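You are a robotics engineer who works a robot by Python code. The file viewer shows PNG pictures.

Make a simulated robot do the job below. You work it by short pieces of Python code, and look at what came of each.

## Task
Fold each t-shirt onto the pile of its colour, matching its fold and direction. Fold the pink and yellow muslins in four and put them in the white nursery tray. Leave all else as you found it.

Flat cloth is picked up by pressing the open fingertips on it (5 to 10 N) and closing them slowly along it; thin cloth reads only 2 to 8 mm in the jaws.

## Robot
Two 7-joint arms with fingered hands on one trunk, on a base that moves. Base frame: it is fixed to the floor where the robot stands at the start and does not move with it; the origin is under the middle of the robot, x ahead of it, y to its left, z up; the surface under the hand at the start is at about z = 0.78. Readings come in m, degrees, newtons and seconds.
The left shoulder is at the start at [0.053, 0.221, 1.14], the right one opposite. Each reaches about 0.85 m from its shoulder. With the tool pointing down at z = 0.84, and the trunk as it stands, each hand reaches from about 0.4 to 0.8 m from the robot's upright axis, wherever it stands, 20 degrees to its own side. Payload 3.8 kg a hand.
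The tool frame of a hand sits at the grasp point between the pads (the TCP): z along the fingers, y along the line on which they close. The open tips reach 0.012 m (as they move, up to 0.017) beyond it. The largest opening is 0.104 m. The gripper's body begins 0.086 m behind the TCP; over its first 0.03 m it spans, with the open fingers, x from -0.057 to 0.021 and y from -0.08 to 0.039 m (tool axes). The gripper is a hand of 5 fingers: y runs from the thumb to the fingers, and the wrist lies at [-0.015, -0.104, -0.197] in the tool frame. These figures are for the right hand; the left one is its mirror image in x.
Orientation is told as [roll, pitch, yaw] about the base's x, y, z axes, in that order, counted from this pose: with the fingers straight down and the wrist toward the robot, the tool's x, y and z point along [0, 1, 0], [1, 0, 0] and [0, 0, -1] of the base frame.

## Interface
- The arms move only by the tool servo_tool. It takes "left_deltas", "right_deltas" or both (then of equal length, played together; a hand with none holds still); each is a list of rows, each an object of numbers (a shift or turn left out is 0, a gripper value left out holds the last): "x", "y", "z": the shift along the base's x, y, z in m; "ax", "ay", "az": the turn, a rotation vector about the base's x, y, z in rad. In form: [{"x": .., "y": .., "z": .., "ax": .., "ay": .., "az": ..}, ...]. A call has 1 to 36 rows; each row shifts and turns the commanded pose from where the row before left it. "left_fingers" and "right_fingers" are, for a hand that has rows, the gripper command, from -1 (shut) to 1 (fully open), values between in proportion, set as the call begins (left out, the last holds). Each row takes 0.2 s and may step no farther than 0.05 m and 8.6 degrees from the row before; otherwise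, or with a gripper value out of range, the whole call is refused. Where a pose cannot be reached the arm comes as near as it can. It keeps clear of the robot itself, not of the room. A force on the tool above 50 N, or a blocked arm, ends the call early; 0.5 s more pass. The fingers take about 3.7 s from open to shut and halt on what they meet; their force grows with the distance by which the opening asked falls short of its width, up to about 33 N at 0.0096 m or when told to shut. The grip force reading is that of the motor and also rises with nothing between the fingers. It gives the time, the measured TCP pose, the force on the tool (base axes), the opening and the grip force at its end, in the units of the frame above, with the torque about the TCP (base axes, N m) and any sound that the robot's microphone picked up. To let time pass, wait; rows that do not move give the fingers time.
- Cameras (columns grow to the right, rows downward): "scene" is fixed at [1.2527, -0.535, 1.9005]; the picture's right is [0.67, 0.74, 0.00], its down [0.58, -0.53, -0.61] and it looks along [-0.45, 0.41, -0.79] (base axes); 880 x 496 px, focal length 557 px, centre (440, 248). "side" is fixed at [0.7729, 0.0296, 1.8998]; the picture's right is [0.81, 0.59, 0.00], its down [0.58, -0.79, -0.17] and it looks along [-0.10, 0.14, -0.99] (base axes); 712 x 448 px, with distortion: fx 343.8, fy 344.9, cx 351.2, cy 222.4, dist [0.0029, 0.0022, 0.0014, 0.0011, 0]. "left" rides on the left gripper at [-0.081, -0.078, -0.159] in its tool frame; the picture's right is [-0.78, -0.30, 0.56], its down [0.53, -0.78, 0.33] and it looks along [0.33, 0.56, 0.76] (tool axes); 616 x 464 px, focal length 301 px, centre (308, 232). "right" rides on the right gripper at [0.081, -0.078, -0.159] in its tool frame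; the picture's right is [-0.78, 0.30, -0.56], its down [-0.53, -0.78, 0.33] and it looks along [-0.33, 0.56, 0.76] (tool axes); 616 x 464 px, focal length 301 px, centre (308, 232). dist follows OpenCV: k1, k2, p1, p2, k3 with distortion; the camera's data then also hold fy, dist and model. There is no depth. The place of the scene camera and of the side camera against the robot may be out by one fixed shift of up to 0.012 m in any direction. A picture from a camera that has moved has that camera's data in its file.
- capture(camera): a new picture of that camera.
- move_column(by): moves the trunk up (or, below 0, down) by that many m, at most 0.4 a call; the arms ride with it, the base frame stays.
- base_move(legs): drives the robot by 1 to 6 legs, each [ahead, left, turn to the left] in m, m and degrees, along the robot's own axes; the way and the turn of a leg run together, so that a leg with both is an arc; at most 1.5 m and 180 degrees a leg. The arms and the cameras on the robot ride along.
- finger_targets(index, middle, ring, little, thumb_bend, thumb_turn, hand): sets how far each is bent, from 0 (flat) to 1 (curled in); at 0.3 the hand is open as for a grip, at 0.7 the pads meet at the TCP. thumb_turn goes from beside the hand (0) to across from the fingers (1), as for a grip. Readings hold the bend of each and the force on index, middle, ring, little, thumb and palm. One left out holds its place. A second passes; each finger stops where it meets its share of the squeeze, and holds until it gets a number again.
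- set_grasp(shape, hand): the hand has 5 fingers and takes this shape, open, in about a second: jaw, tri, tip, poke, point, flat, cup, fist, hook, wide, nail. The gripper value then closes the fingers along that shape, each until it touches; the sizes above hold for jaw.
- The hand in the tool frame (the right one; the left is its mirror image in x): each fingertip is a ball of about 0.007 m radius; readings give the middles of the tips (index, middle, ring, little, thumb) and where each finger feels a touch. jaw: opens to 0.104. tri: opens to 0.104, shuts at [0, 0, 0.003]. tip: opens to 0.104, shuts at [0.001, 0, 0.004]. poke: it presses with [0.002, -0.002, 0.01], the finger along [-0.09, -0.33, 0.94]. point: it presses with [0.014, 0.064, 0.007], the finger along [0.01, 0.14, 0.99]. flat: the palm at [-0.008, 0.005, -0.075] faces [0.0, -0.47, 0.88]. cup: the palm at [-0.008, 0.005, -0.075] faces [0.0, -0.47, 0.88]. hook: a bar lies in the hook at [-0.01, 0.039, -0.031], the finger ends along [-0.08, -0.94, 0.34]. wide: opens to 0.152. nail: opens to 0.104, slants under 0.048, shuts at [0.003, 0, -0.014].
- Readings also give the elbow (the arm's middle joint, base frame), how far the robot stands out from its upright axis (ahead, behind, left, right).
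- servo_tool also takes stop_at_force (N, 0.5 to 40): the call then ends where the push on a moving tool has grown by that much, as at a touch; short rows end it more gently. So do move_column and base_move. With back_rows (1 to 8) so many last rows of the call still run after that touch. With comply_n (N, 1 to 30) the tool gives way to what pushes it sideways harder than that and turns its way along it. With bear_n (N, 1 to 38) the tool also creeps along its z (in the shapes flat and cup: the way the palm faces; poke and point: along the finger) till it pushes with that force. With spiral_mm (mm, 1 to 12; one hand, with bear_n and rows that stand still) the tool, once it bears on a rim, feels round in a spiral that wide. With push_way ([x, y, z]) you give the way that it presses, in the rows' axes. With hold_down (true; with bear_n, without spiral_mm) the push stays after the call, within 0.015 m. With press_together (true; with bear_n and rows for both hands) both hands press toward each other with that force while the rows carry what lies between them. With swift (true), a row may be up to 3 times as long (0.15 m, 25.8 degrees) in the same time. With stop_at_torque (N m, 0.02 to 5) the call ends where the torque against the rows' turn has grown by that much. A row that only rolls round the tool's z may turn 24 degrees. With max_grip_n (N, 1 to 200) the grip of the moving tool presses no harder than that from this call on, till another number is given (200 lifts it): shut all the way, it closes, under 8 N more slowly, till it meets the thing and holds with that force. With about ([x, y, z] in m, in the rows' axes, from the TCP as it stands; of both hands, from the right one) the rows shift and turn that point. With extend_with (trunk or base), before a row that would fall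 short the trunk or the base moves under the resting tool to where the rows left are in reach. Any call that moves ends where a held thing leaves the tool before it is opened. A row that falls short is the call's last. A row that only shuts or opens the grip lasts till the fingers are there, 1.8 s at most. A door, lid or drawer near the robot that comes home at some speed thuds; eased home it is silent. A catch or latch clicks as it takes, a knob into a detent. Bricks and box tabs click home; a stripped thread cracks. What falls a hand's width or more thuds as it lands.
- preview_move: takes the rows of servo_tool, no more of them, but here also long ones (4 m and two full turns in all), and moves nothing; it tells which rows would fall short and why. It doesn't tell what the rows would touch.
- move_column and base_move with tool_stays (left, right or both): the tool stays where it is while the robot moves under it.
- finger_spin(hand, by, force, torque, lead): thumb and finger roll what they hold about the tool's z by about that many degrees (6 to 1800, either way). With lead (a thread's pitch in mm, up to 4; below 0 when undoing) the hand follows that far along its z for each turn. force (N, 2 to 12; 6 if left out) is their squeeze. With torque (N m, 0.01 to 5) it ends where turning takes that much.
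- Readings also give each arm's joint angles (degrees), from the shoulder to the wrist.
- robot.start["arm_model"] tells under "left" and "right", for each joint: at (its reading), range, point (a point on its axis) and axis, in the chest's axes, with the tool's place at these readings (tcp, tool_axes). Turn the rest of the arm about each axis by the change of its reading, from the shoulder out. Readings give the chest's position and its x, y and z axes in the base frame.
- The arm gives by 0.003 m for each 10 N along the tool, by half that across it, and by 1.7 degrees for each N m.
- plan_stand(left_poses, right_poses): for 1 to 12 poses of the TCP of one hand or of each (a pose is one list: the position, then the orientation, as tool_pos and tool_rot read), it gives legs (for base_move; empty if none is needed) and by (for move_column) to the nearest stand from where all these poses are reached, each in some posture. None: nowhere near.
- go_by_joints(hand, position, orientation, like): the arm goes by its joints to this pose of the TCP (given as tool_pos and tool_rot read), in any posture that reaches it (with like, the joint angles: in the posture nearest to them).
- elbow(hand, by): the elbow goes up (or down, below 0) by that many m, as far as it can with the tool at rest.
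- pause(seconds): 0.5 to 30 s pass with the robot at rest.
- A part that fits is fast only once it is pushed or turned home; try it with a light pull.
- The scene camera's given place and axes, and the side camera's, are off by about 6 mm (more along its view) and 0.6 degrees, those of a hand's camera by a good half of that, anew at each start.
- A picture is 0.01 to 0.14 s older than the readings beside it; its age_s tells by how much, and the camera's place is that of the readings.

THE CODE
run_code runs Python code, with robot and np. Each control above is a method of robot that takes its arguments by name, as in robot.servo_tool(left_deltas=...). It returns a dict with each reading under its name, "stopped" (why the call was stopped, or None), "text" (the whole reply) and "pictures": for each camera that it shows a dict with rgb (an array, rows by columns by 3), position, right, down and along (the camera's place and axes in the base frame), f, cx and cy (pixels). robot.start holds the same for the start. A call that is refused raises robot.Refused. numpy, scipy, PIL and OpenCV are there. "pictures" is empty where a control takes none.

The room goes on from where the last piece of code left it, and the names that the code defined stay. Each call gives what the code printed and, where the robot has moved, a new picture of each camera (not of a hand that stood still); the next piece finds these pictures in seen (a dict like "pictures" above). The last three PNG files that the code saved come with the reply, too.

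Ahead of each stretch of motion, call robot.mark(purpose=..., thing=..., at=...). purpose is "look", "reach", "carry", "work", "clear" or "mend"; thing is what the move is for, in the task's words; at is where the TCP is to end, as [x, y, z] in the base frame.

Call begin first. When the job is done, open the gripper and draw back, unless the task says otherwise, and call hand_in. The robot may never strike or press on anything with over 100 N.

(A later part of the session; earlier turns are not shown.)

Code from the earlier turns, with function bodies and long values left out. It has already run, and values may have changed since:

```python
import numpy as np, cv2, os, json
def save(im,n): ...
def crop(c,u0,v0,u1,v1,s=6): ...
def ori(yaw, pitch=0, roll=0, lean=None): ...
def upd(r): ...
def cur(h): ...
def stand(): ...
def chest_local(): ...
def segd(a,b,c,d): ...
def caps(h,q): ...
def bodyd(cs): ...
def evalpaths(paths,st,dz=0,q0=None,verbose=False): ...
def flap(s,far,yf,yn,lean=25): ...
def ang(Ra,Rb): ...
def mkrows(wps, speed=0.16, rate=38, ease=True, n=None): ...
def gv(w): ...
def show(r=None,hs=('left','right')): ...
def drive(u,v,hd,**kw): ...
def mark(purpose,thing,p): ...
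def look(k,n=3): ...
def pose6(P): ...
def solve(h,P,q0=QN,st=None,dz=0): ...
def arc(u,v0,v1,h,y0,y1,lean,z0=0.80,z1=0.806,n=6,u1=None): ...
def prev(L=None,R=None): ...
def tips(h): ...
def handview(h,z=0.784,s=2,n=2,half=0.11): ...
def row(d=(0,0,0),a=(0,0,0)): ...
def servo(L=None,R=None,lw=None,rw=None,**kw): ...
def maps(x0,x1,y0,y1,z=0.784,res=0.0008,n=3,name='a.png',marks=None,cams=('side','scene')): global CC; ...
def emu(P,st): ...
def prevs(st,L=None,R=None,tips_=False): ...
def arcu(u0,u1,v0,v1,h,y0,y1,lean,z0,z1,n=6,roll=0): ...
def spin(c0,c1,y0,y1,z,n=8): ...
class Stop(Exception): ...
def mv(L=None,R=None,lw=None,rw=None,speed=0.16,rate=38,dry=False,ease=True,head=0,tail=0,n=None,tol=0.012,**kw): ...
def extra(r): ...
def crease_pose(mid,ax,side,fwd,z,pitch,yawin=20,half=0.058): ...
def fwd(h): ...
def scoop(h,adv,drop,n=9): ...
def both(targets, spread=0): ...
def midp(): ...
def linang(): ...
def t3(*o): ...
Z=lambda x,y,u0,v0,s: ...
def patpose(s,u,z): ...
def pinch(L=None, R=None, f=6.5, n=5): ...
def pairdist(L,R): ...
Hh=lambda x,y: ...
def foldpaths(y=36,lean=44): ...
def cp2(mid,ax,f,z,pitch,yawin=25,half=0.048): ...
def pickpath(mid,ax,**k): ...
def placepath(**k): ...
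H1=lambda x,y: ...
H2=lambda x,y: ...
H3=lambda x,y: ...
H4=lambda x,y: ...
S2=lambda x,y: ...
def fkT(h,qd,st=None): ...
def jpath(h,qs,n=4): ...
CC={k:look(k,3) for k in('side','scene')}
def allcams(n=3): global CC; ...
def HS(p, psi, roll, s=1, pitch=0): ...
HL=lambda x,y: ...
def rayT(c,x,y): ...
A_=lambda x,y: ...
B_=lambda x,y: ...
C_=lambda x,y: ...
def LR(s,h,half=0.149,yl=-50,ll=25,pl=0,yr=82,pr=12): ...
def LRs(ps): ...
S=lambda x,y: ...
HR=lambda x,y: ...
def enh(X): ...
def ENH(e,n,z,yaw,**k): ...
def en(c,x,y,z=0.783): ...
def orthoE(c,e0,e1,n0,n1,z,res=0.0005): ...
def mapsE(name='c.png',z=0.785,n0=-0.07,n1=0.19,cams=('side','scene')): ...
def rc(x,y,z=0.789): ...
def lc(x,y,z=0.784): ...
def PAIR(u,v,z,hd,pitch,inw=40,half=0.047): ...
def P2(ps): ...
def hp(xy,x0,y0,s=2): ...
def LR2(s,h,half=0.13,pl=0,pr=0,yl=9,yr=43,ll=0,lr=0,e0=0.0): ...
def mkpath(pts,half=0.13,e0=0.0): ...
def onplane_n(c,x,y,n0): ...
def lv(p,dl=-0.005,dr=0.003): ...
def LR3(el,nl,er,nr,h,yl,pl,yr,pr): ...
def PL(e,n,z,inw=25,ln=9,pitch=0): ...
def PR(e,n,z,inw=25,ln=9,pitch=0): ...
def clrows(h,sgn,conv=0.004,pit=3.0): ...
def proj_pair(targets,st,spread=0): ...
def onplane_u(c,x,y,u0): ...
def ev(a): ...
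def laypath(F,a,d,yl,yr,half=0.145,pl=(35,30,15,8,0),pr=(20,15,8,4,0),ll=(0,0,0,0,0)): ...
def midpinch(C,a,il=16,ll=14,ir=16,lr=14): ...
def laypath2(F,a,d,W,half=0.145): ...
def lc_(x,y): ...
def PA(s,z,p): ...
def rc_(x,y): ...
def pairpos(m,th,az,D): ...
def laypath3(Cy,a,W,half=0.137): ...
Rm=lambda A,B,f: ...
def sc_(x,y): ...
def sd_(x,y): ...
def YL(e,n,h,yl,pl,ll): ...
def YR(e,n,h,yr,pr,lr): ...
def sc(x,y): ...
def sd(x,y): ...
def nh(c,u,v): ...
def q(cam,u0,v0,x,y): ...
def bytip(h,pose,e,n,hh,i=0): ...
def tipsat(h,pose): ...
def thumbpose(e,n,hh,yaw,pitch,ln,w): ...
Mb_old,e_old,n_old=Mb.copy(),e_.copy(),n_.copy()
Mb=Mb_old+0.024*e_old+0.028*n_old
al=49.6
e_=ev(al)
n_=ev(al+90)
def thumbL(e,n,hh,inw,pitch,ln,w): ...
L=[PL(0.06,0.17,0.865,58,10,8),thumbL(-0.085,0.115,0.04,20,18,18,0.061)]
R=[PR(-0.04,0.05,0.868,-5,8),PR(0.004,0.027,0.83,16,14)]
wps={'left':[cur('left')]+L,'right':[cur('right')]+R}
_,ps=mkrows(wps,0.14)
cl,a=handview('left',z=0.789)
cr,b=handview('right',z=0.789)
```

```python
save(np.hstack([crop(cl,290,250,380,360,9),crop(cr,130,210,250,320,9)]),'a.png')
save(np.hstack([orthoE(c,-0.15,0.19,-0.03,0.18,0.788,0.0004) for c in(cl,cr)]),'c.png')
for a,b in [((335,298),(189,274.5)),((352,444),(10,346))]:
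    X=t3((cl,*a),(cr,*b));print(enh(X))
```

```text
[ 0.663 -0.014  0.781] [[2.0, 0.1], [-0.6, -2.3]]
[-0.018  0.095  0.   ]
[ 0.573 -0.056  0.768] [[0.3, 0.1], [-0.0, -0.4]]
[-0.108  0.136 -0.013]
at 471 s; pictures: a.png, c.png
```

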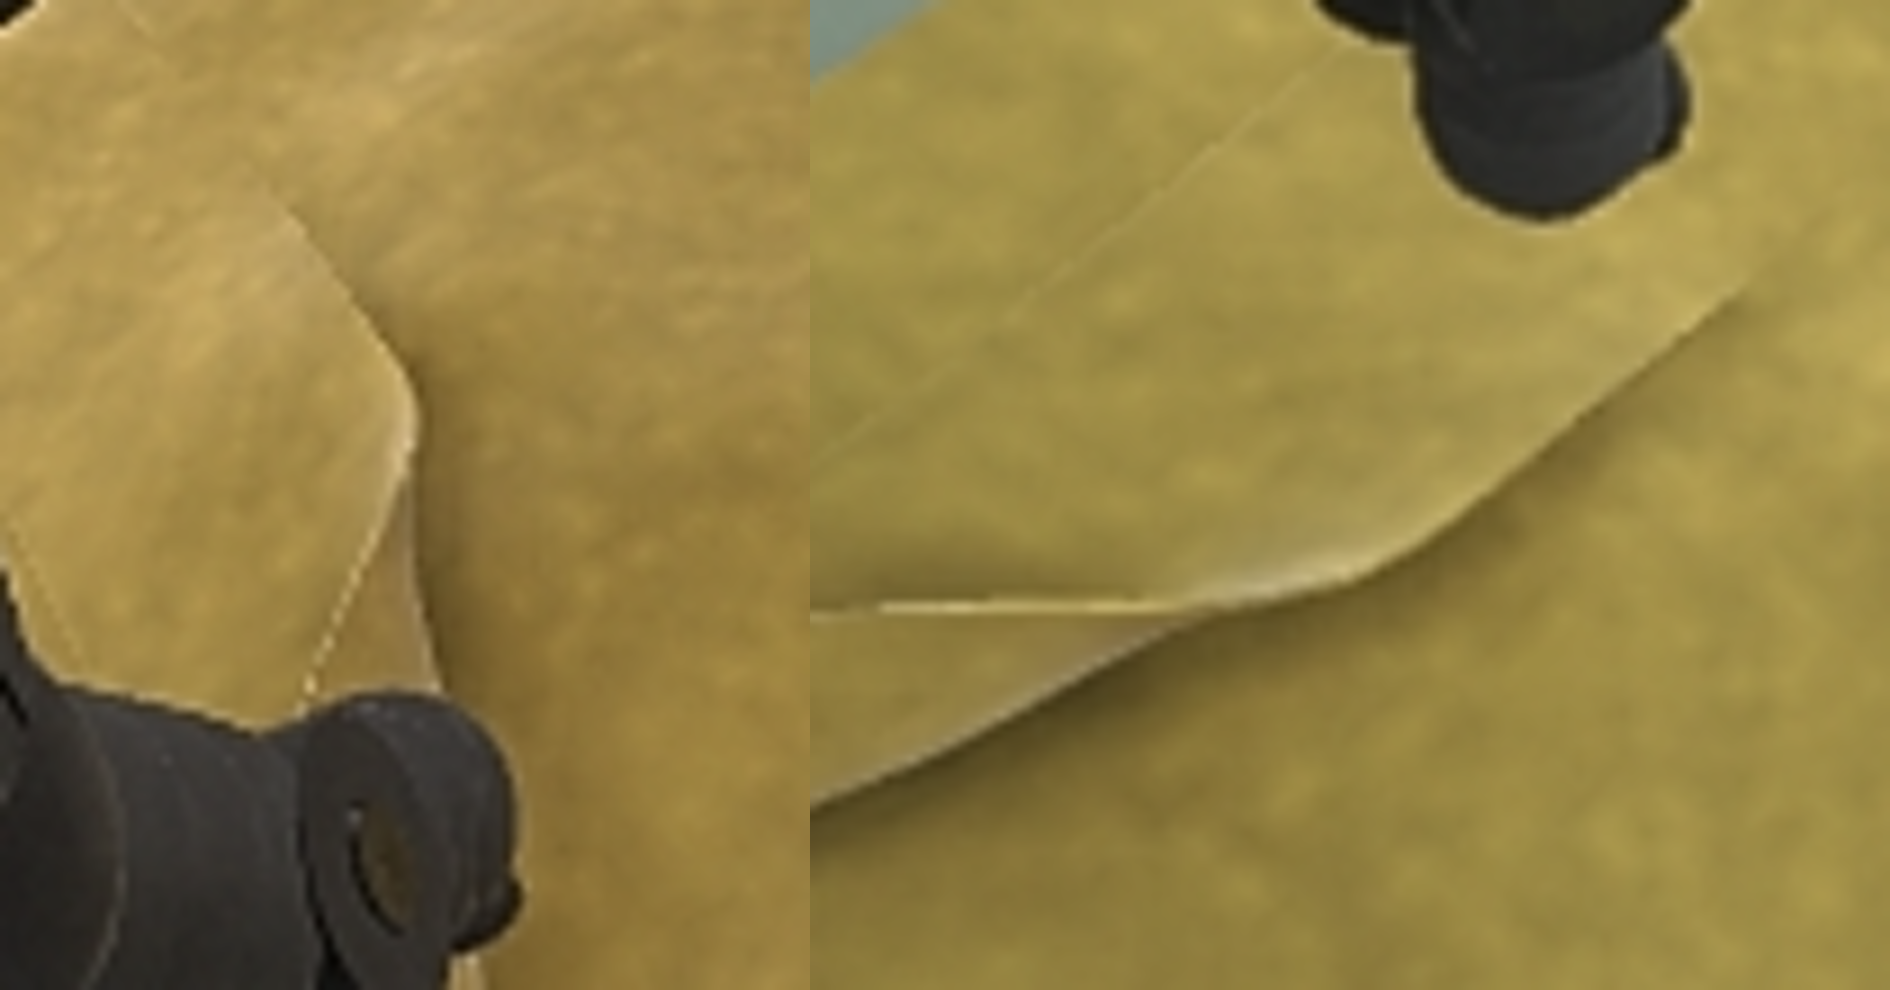

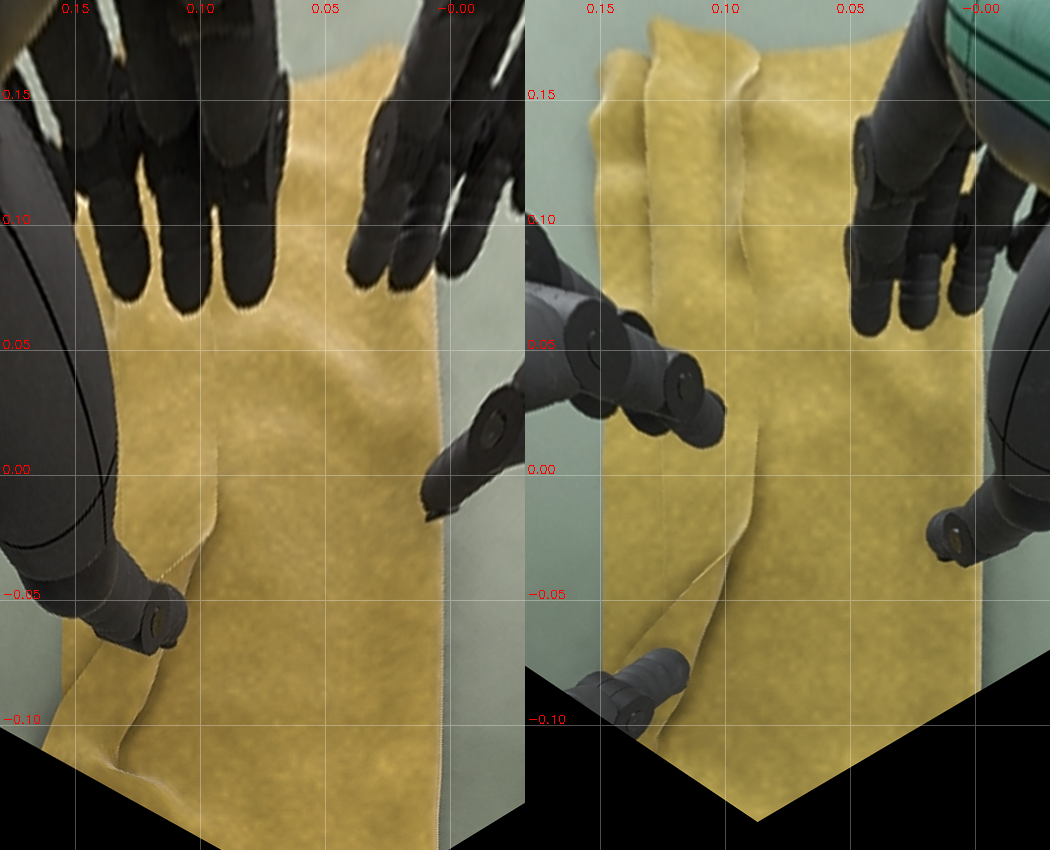

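```python
L=[thumbL(-0.064,0.096,0.021,15,18,14,0.059)];R=[PR(0.005,0.025,0.813,16,14)]
print(tipsat('left',L[0]),tipsat('right',R[0]))
mark('work','yellow muslin',L[-1])
mv(L,R,speed=0.07)
r=servo([row()]*3,[row()]*3,bear_n=3,hold_down=True)
for h in('left','right'): print(h,[enh(t).tolist() for t in tips(h)])
cl,a=handview('left',z=0.789);cr,b=handview('right',z=0.789)
save(np.hstack([a[400:928,400:1000],b[400:928,0:800]]),'a.png')
```

```text
[[0.003, 0.077, 0.047], [0.007, 0.094, 0.043], [0.012, 0.111, 0.044], [0.014, 0.128, 0.051], [-0.065, 0.096, 0.019]] [[0.039, 0.041, 0.032], [0.044, 0.026, 0.028], [0.049, 0.009, 0.027], [0.056, -0.007, 0.037], [-0.031, 0.016, 0.026]]
t 472.6 stopped: None
  left [ 0.6581 -0.026   0.8181] [-14.6 -20.8  39.3] w 0.0588 F [-0.6, 0.4, -0.2] ff [0.0, 0.0, 0.1, 0.0, 0.0, 0.1] q [39, 10, -60, 100, -28, -97, 93]
  right [ 0.7314 -0.0416  0.8128] [13.3 -3.9 65. ] w 0.0596 F [-0.1, 0.2, 0.1] ff [0.0, 0.1, 0.1, 0.0, 0.0, 0.1] q [82, 17, -86, 50, 117, -54, -44]
t 473.5 stopped: None
  left [ 0.6597 -0.0258  0.8148] [-14.6 -20.9  39.2] w 0.0588 F [-0.1, 0.5, 0.0] ff [0.0, 0.1, 0.1, 0.0, 0.0, 0.1] q [39, 10, -60, 99, -28, -97, 93]
  right [ 0.7306 -0.0416  0.8096] [13.3 -3.9 64.9] w 0.0596 F [0.1, 0.0, 0.1] ff [0.1, 0.1, 0.0, 0.0, 0.0, 0.1] q [82, 17, -86, 50, 117, -54, -44]
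left [[0.004, 0.075, 0.044], [0.009, 0.093, 0.041], [0.014, 0.11, 0.041], [0.016, 0.127, 0.048], [-0.064, 0.095, 0.017]]
right [[0.038, 0.042, 0.028], [0.043, 0.026, 0.025], [0.049, 0.009, 0.024], [0.055, -0.007, 0.033], [-0.031, 0.016, 0.023]]
at 474 s; pictures: scene, right, left, side, a.png
```

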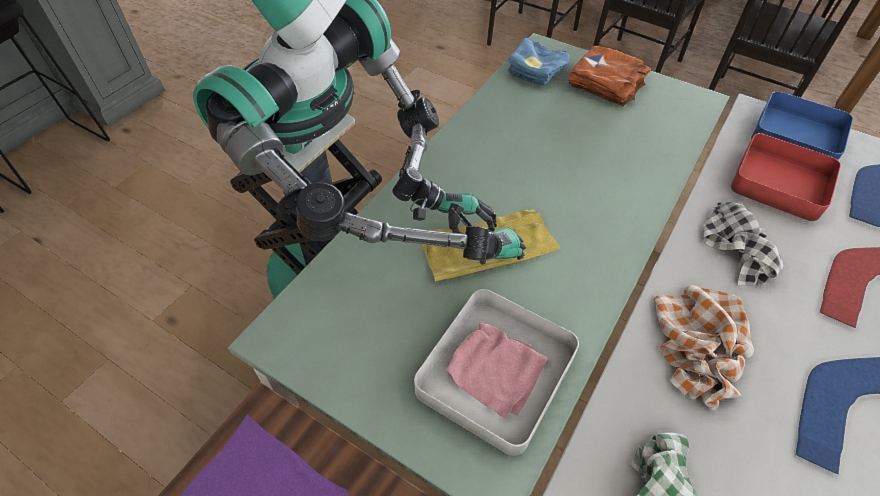

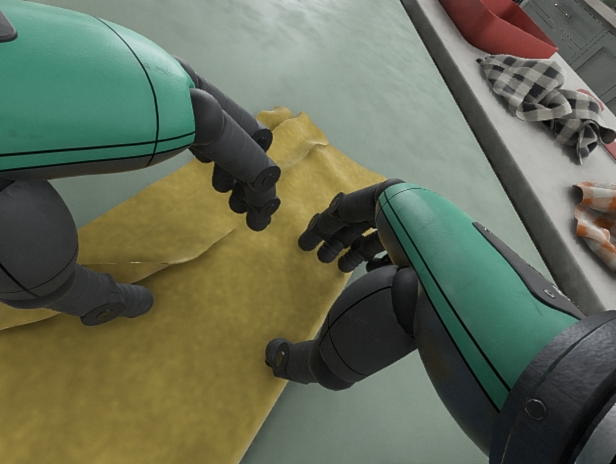

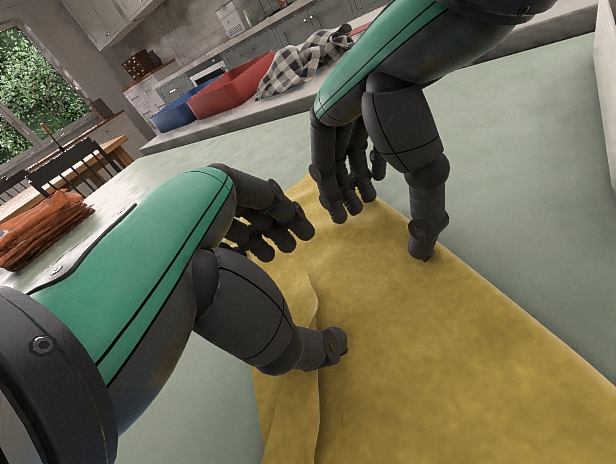

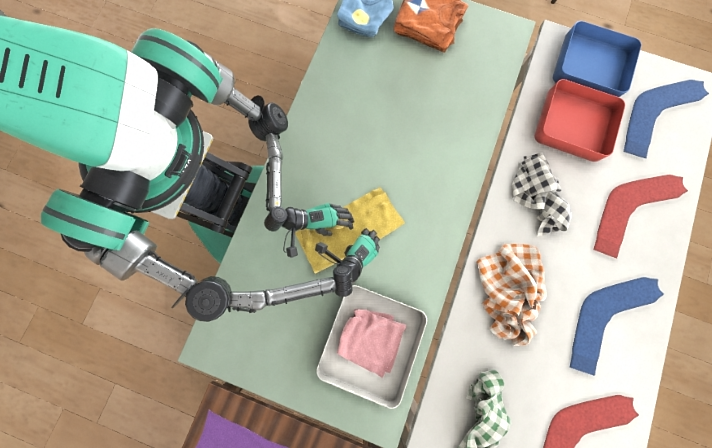

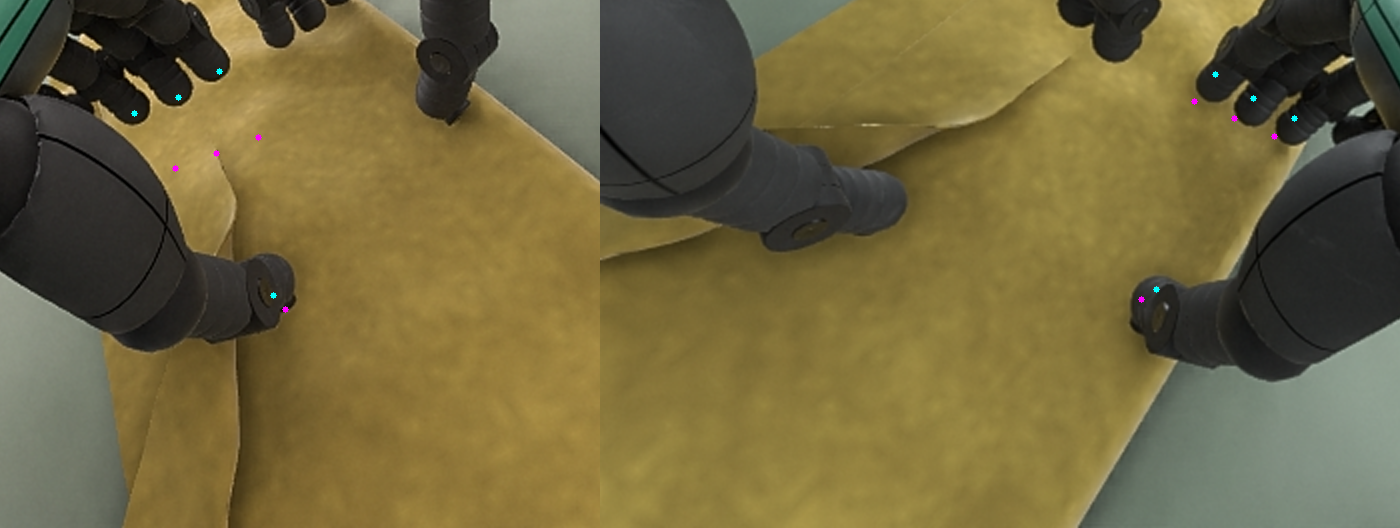

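```python
dn=[row((0,0,-0.004)),row((0,0,-0.002)),row(),row()]
r=servo(dn,dn,bear_n=3,hold_down=True)
for h in('left','right'): print(h,[enh(t).tolist() for t in tips(h)])
```

```text
t 474.8 stopped: None
  left [ 0.6618 -0.0256  0.805 ] [-14.7 -20.8  39.1] w 0.0588 F [-0.6, 0.5, 0.8] ff [0.0, 0.0, 0.0, 0.0, 0.0, 0.1] q [38, 10, -60, 97, -29, -95, 94]
  right [ 0.7297 -0.0403  0.8001] [13.3 -3.9 64.9] w 0.0608 F [0.3, 0.4, 1.3] ff [0.0, 0.0, 0.1, 0.0, 0.6, 0.0] q [81, 17, -86, 49, 117, -53, -45]
left [[0.006, 0.074, 0.034], [0.01, 0.091, 0.031], [0.015, 0.108, 0.031], [0.017, 0.126, 0.038], [-0.062, 0.094, 0.007]]
right [[0.039, 0.043, 0.019], [0.044, 0.027, 0.015], [0.049, 0.011, 0.015], [0.056, -0.005, 0.024], [-0.033, 0.018, 0.013]]
at 475 s; pictures: scene, right, left, side
```

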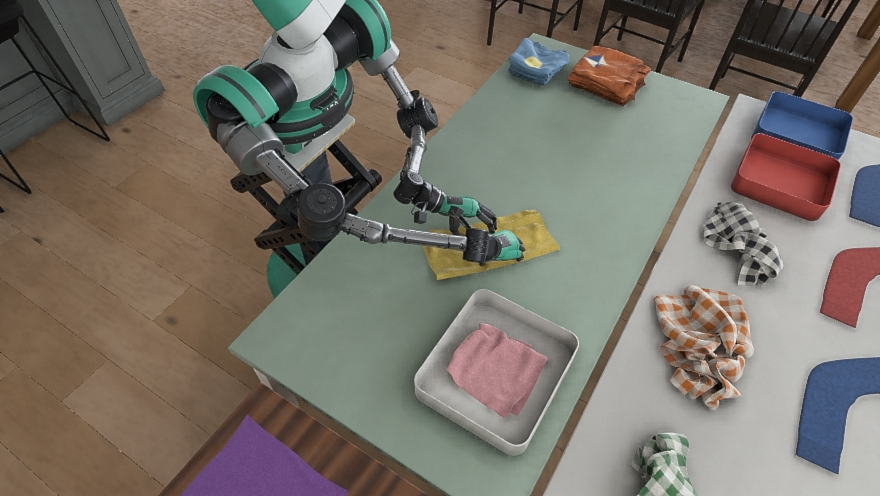

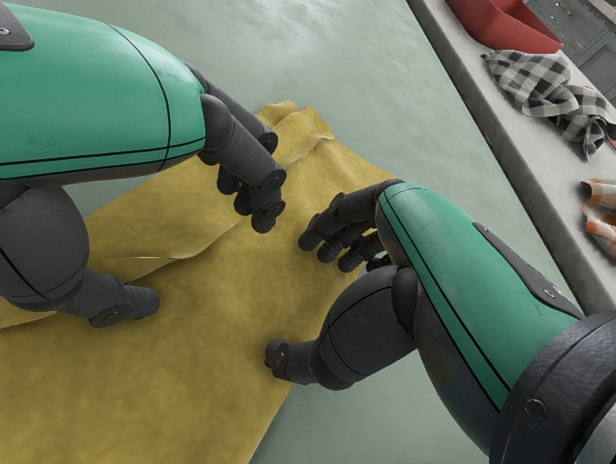

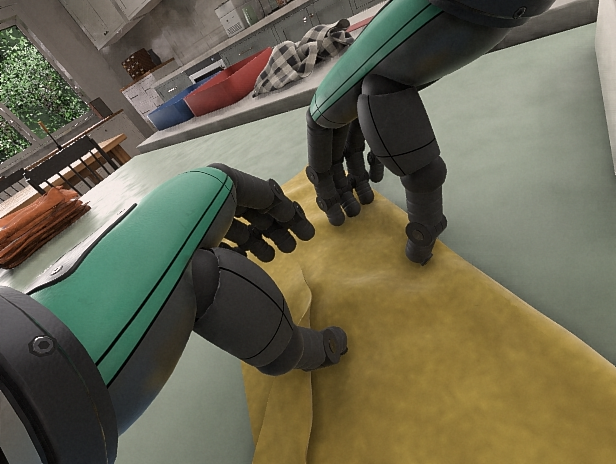

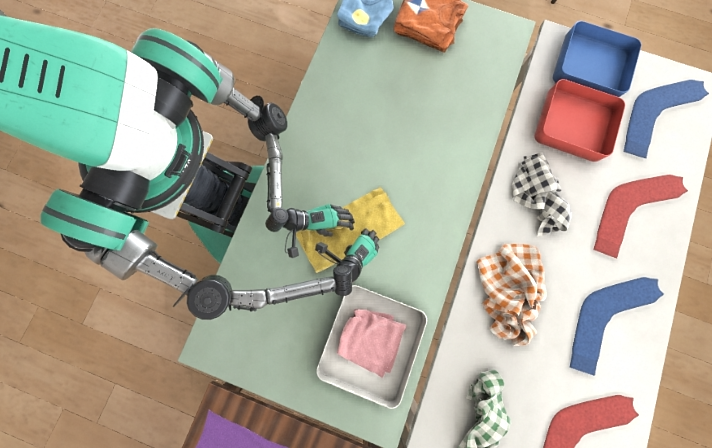

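```python
L=[thumbL(e,n,hh,15,18,ln,0.059) for e,n,hh,ln in[(-0.055,0.096,0.0115,14),(-0.025,0.106,0.0115,14),(0.005,0.123,0.014,14),(0.045,0.131,0.017,14)]]
_,ps=mkrows({'left':[cur('left')]+L},0.05);b=cur('right');crp=b[0]+b[1]@[0.081,-0.078,-0.159]
print([np.linalg.norm(a[0]+a[1]@[-0.081,-0.078,-0.159]-crp).round(3) for a in ps['left']])
print([tipsat('left',l)[4] for l in L])
mark('work','yellow muslin',L[-1])
mv(L,speed=0.05)
allcams()
cl,a=handview('left',z=0.786);cr,b=handview('right',z=0.786)
save(np.hstack([a[300:928,300:1000],b[100:728,0:900]]),'a.png')
save(np.hstack([orthoE(CC[k],-0.2,0.2,-0.03,0.20,0.786) for k in('scene','side')]),'c.png')
```

```text
[np.float64(0.085), np.float64(0.082), np.float64(0.076), np.float64(0.069), np.float64(0.065), np.float64(0.062), np.float64(0.061), np.float64(0.062), np.float64(0.064), np.float64(0.067), np.float64(0.069), np.float64(0.072), np.float64(0.075), np.float64(0.077)]
[[-0.056, 0.096, 0.01], [-0.026, 0.106, 0.01], [0.004, 0.123, 0.012], [0.044, 0.131, 0.015]]
t 477.8 stopped: None
  left [0.7028 0.08   0.8123] [-14.2 -21.3  39.5] w 0.0622 F [0.1, 0.3, -0.3] ff [0.1, 0.1, 0.0, 0.1, 0.0, 0.0] q [37, 24, -51, 102, -21, -87, 90]
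at 478 s; pictures: scene, right, left, side, a.png, c.png
```

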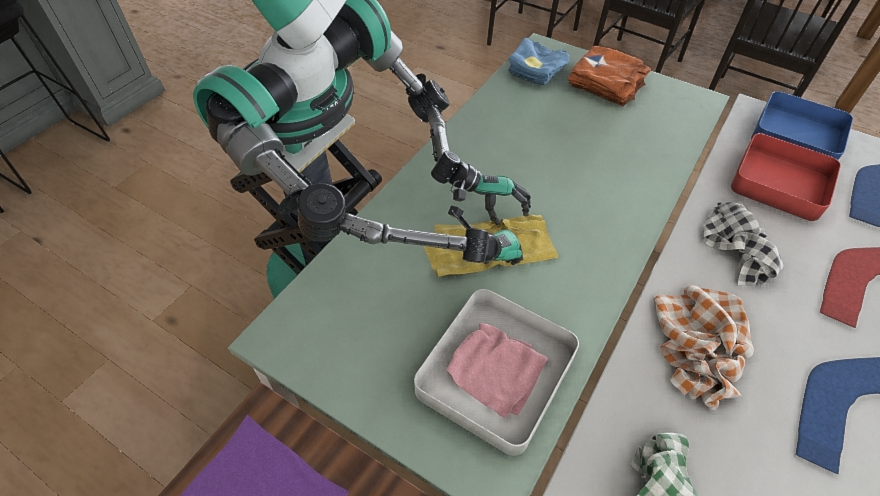

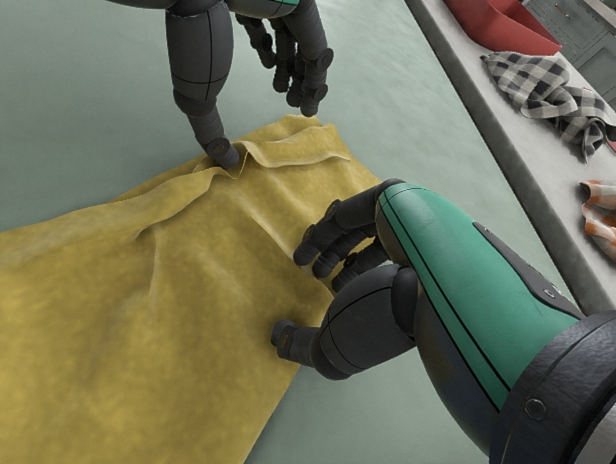

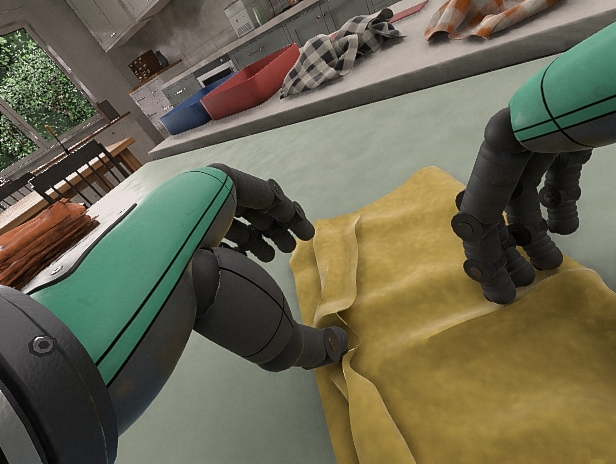

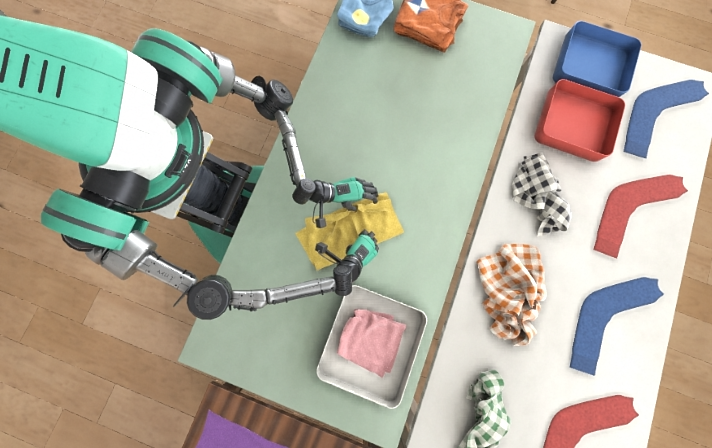

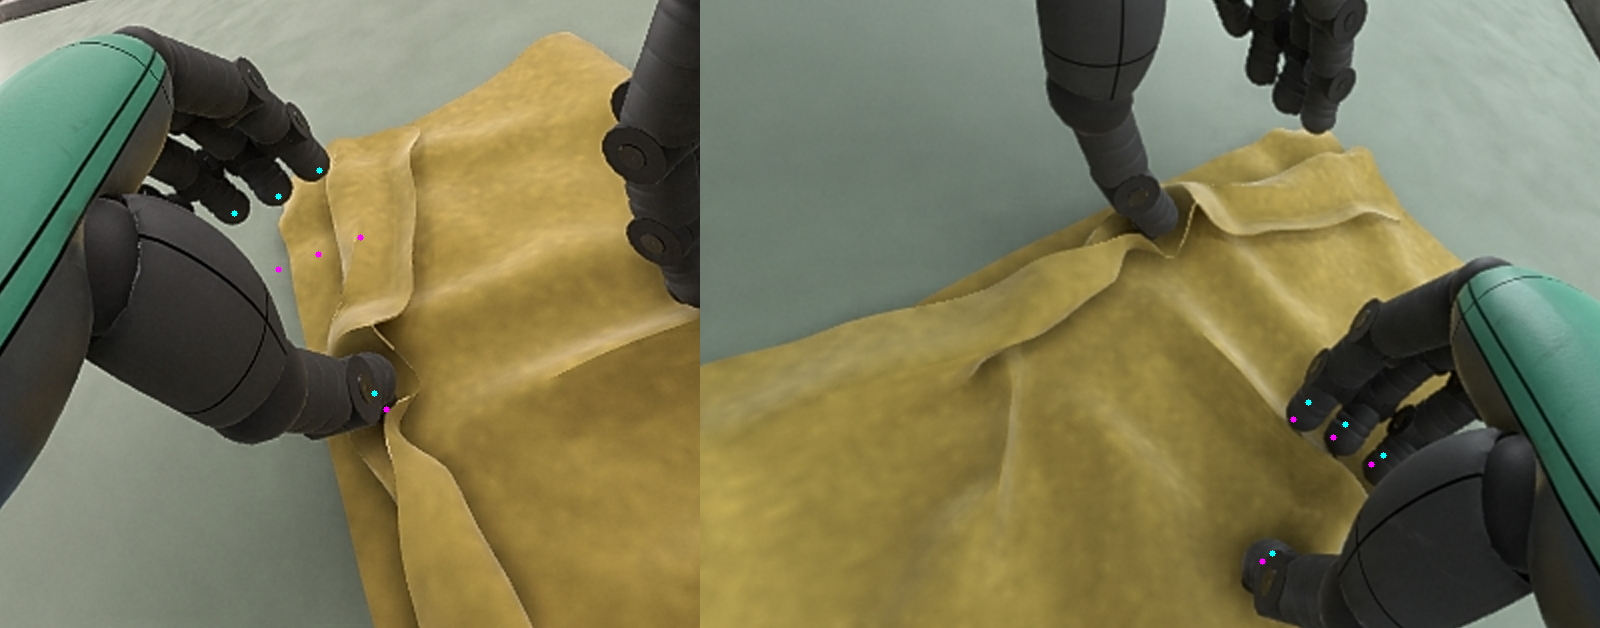

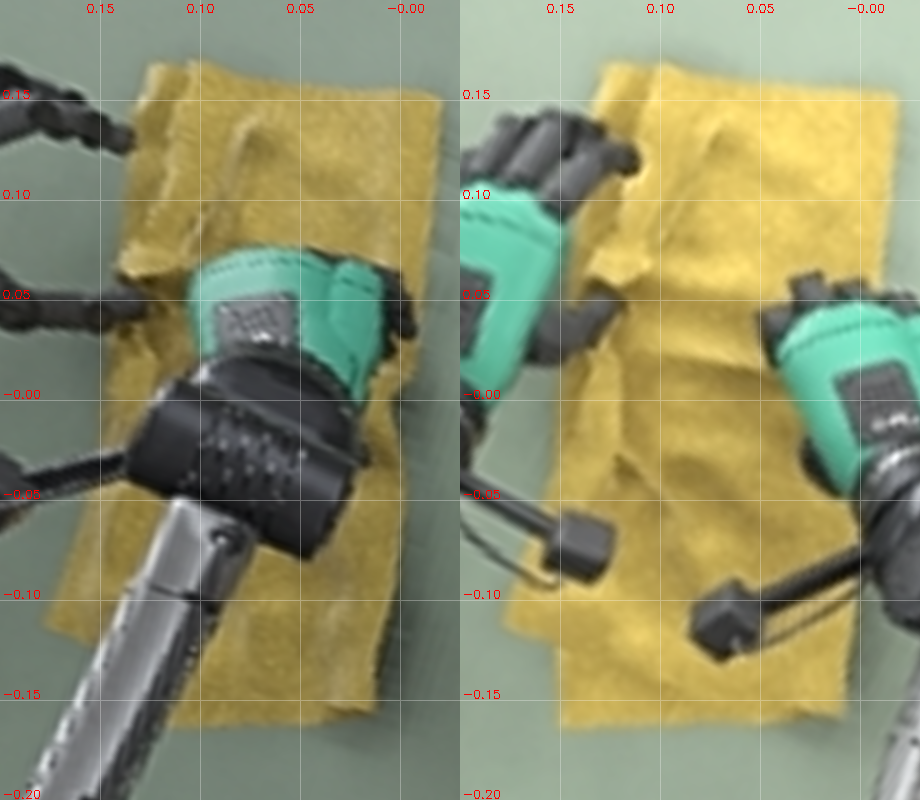

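```python
show()
def up(h,dz,de=0,dn=0): p,R=cur(h);return (p+[0,0,dz]+de*e_+dn*n_,R)
for yr0,yr1 in[(-25,0),(-15,5),(-10,8)]:
    L=[up('left',0.035,-0.005,0.005),YL(0.115,0.06,0.07,-10,10,0),YL(0.128,-0.006,0.04,-44,4,4),YL(0.128,-0.006,0.012,-44,4,4),YL(0.135,0.0,0.21,-40,10,6),YL(0.14,0.08,0.16,-40,15,8),YL(0.14,0.205,0.025,-40,25,8)]
    R=[up('right',0.035),YR(-0.07,0.0,0.07,25,0,0),YR(-0.128,0.012,0.04,yr0,0,-4),YR(-0.128,0.012,0.012,yr0,0,-4),YR(-0.12,0.005,0.21,yr0,5,-6),YR(-0.115,0.08,0.16,(yr0+yr1)/2,8,-8),YR(-0.115,0.205,0.025,yr1,15,-12)]
    print(yr0,yr1,mv(L,R,dry=True))
```

```text
left [0.7028 0.08   0.8123] [-14.2 -21.3  39.5] w 0.0622 F [0.1, 0.3, -0.3] ff [0.1, 0.1, 0.0, 0.1, 0.0, 0.0] q [37, 24, -51, 102, -21, -87, 90]
  right [ 0.7302 -0.04    0.8   ] [13.1 -4.1 64.9] w 0.0372 F [0.4, 1.0, 3.6] ff [0.0, 0.0, 0.0, 0.0, 0.4, 0.0] q [81, 17, -86, 49, 117, -53, -45]
rows 32 every row is in reach
-25 0 True
rows 30 every row is in reach
-15 5 True
rows 30 every row is in reach
-10 8 True
at 478 s; pictures: scene, side
```

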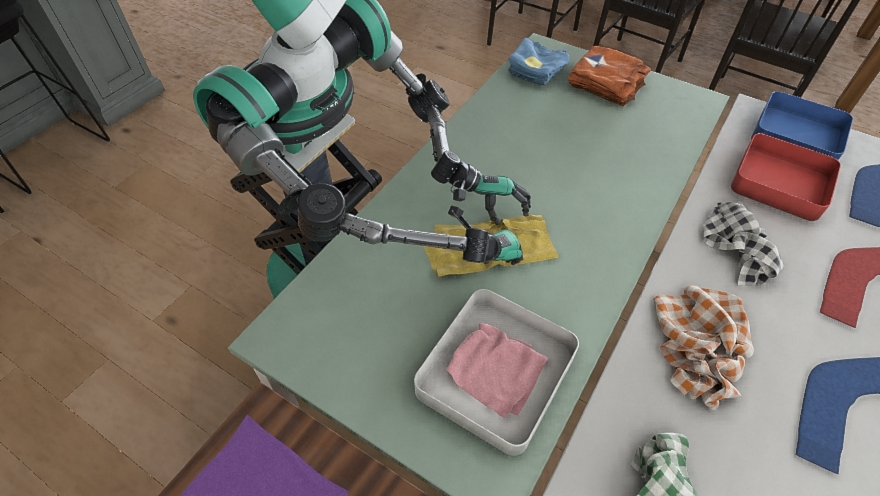

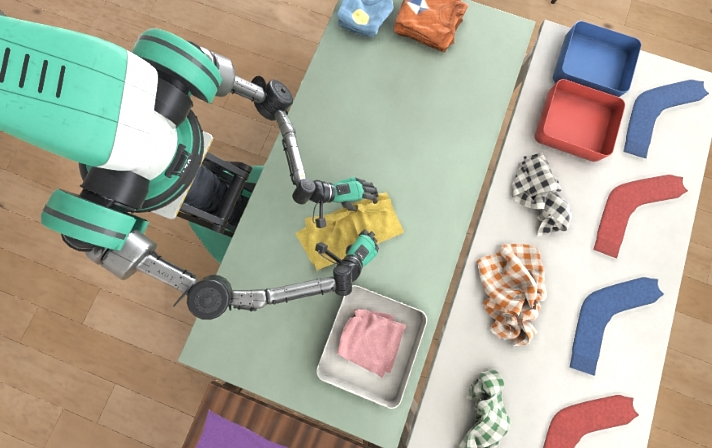

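```python
L=[up('left',0.035,-0.008,0.008),YL(0.115,0.06,0.07,-8,10,0),YL(0.128,-0.002,0.04,-44,2,4)]
R=[up('right',0.035),YR(-0.07,0.012,0.07,22,0,0),YR(-0.130,0.016,0.04,-27,0,-4)]
mark('mend','yellow muslin',L[-1])
mv(L,R,lw=0.036,rw=0.036,speed=0.14,rate=40)
allcams()
cl,a=handview('left',z=0.786);cr,b=handview('right',z=0.786)
save(np.hstack([a[250:928,400:1232],b[250:928,0:832]]),'a.png')
save(np.hstack([orthoE(c,-0.2,0.2,-0.06,0.19,0.786,0.00065) for c in(CC['scene'],CC['side'],cl,cr)]),'c.png')
for h in('left','right'): print(h,[enh(t).tolist() for t in tips(h)])
```

```text
> stopped in row 3 (right hand): the held thing left the tool; the commanded pose is now the measured one
t 478.9 stopped: stopped in row 3 (right hand): the held thing left the tool; the commanded pose is now the measured one
  left [0.6932 0.0784 0.8475] [-13.  -20.9  36.3] w 0.0361 F [-0.3, 0.3, -0.4] ff [0.0, 0.0, 0.0, 0.1, 0.0, 0.0] q [39, 26, -50, 109, -17, -90, 85]
  right [ 0.7295 -0.0423  0.836 ] [12.3 -3.4 62.2] w 0.0364 F [0.2, 0.2, -0.2] ff [0.0, 0.1, 0.0, 0.0, 0.0, 0.0] q [85, 21, -87, 58, 113, -52, -35]
Traceback (most recent call last):
  File "code229", line 4, in <module>
    mv(L,R,lw=0.036,rw=0.036,speed=0.14,rate=40)
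    ~~^^^^^^^^^^^^^^^^^^^^^^^^^^^^^^^^^^^^^^^^^^
  File "code47", line 29, in mv
    if np.linalg.norm(cur(h)[0]-w[-1][0])>tol or ang(cur(h)[1],w[-1][1])>4: raise Stop(h+' ended off its aim')
                                                                            ^^^^^^^^^^^^^^^^^^^^^^^^^^^^^^^^^^
Stop: left ended off its aim
at 479 s; pictures: scene, right, left, side
```

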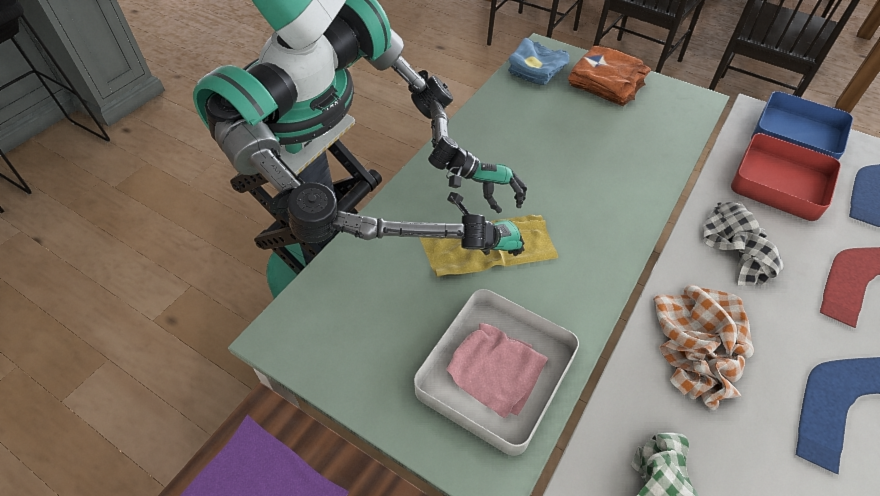

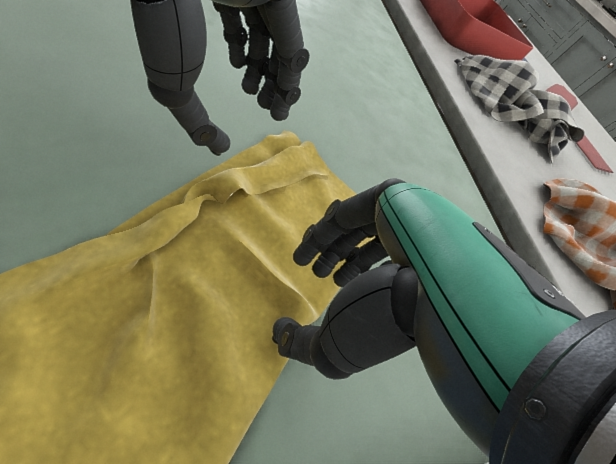

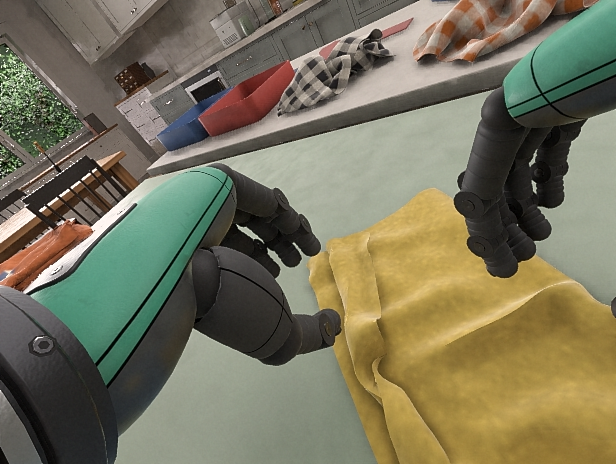

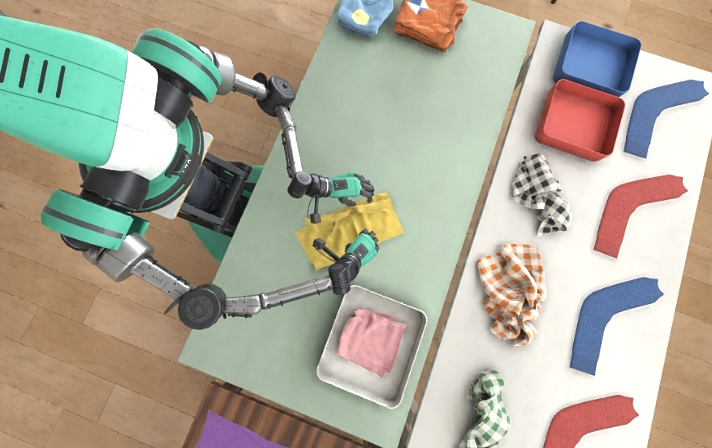

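```python
L=L[1:];R=R[1:]
mark('mend','yellow muslin',L[-1])
mv(L,R,speed=0.14,rate=40)
allcams()
cl,a=handview('left',z=0.786);cr,b=handview('right',z=0.786)
save(np.hstack([a[250:928,400:1232],b[250:928,0:832]]),'a.png')
save(np.hstack([orthoE(c,-0.2,0.2,-0.06,0.19,0.786,0.00055) for c in(CC['scene'],CC['side'],cl,cr)]),'c.png')
for h in('left','right'): print(h,[enh(t).tolist() for t in tips(h)])
```

```text
t 482.0 stopped: None
  left [0.8311 0.035  0.8211] [  3.9  -1.8 -44.1] w 0.035 F [0.2, 0.8, 0.7] ff [0.0, 0.1, 0.0, 0.0, 0.0, 0.1] q [72, 13, -52, 46, 62, -54, -26]
  right [ 0.6502 -0.1505  0.8267] [ -4.    0.  -26.8] w 0.0367 F [-0.2, 0.0, 0.4] ff [0.0, 0.0, 0.0, 0.0, 0.0, 0.0] q [98, 31, -108, 104, 49, -85, 106]
left [[0.121, -0.027, 0.036], [0.138, -0.028, 0.038], [0.155, -0.028, 0.042], [0.169, -0.032, 0.056], [0.13, 0.025, 0.037]]
right [[-0.119, -0.007, 0.042], [-0.135, -0.011, 0.044], [-0.15, -0.016, 0.047], [-0.164, -0.021, 0.06], [-0.137, 0.041, 0.043]]
at 482 s; pictures: scene, right, left, side, a.png, c.png
```

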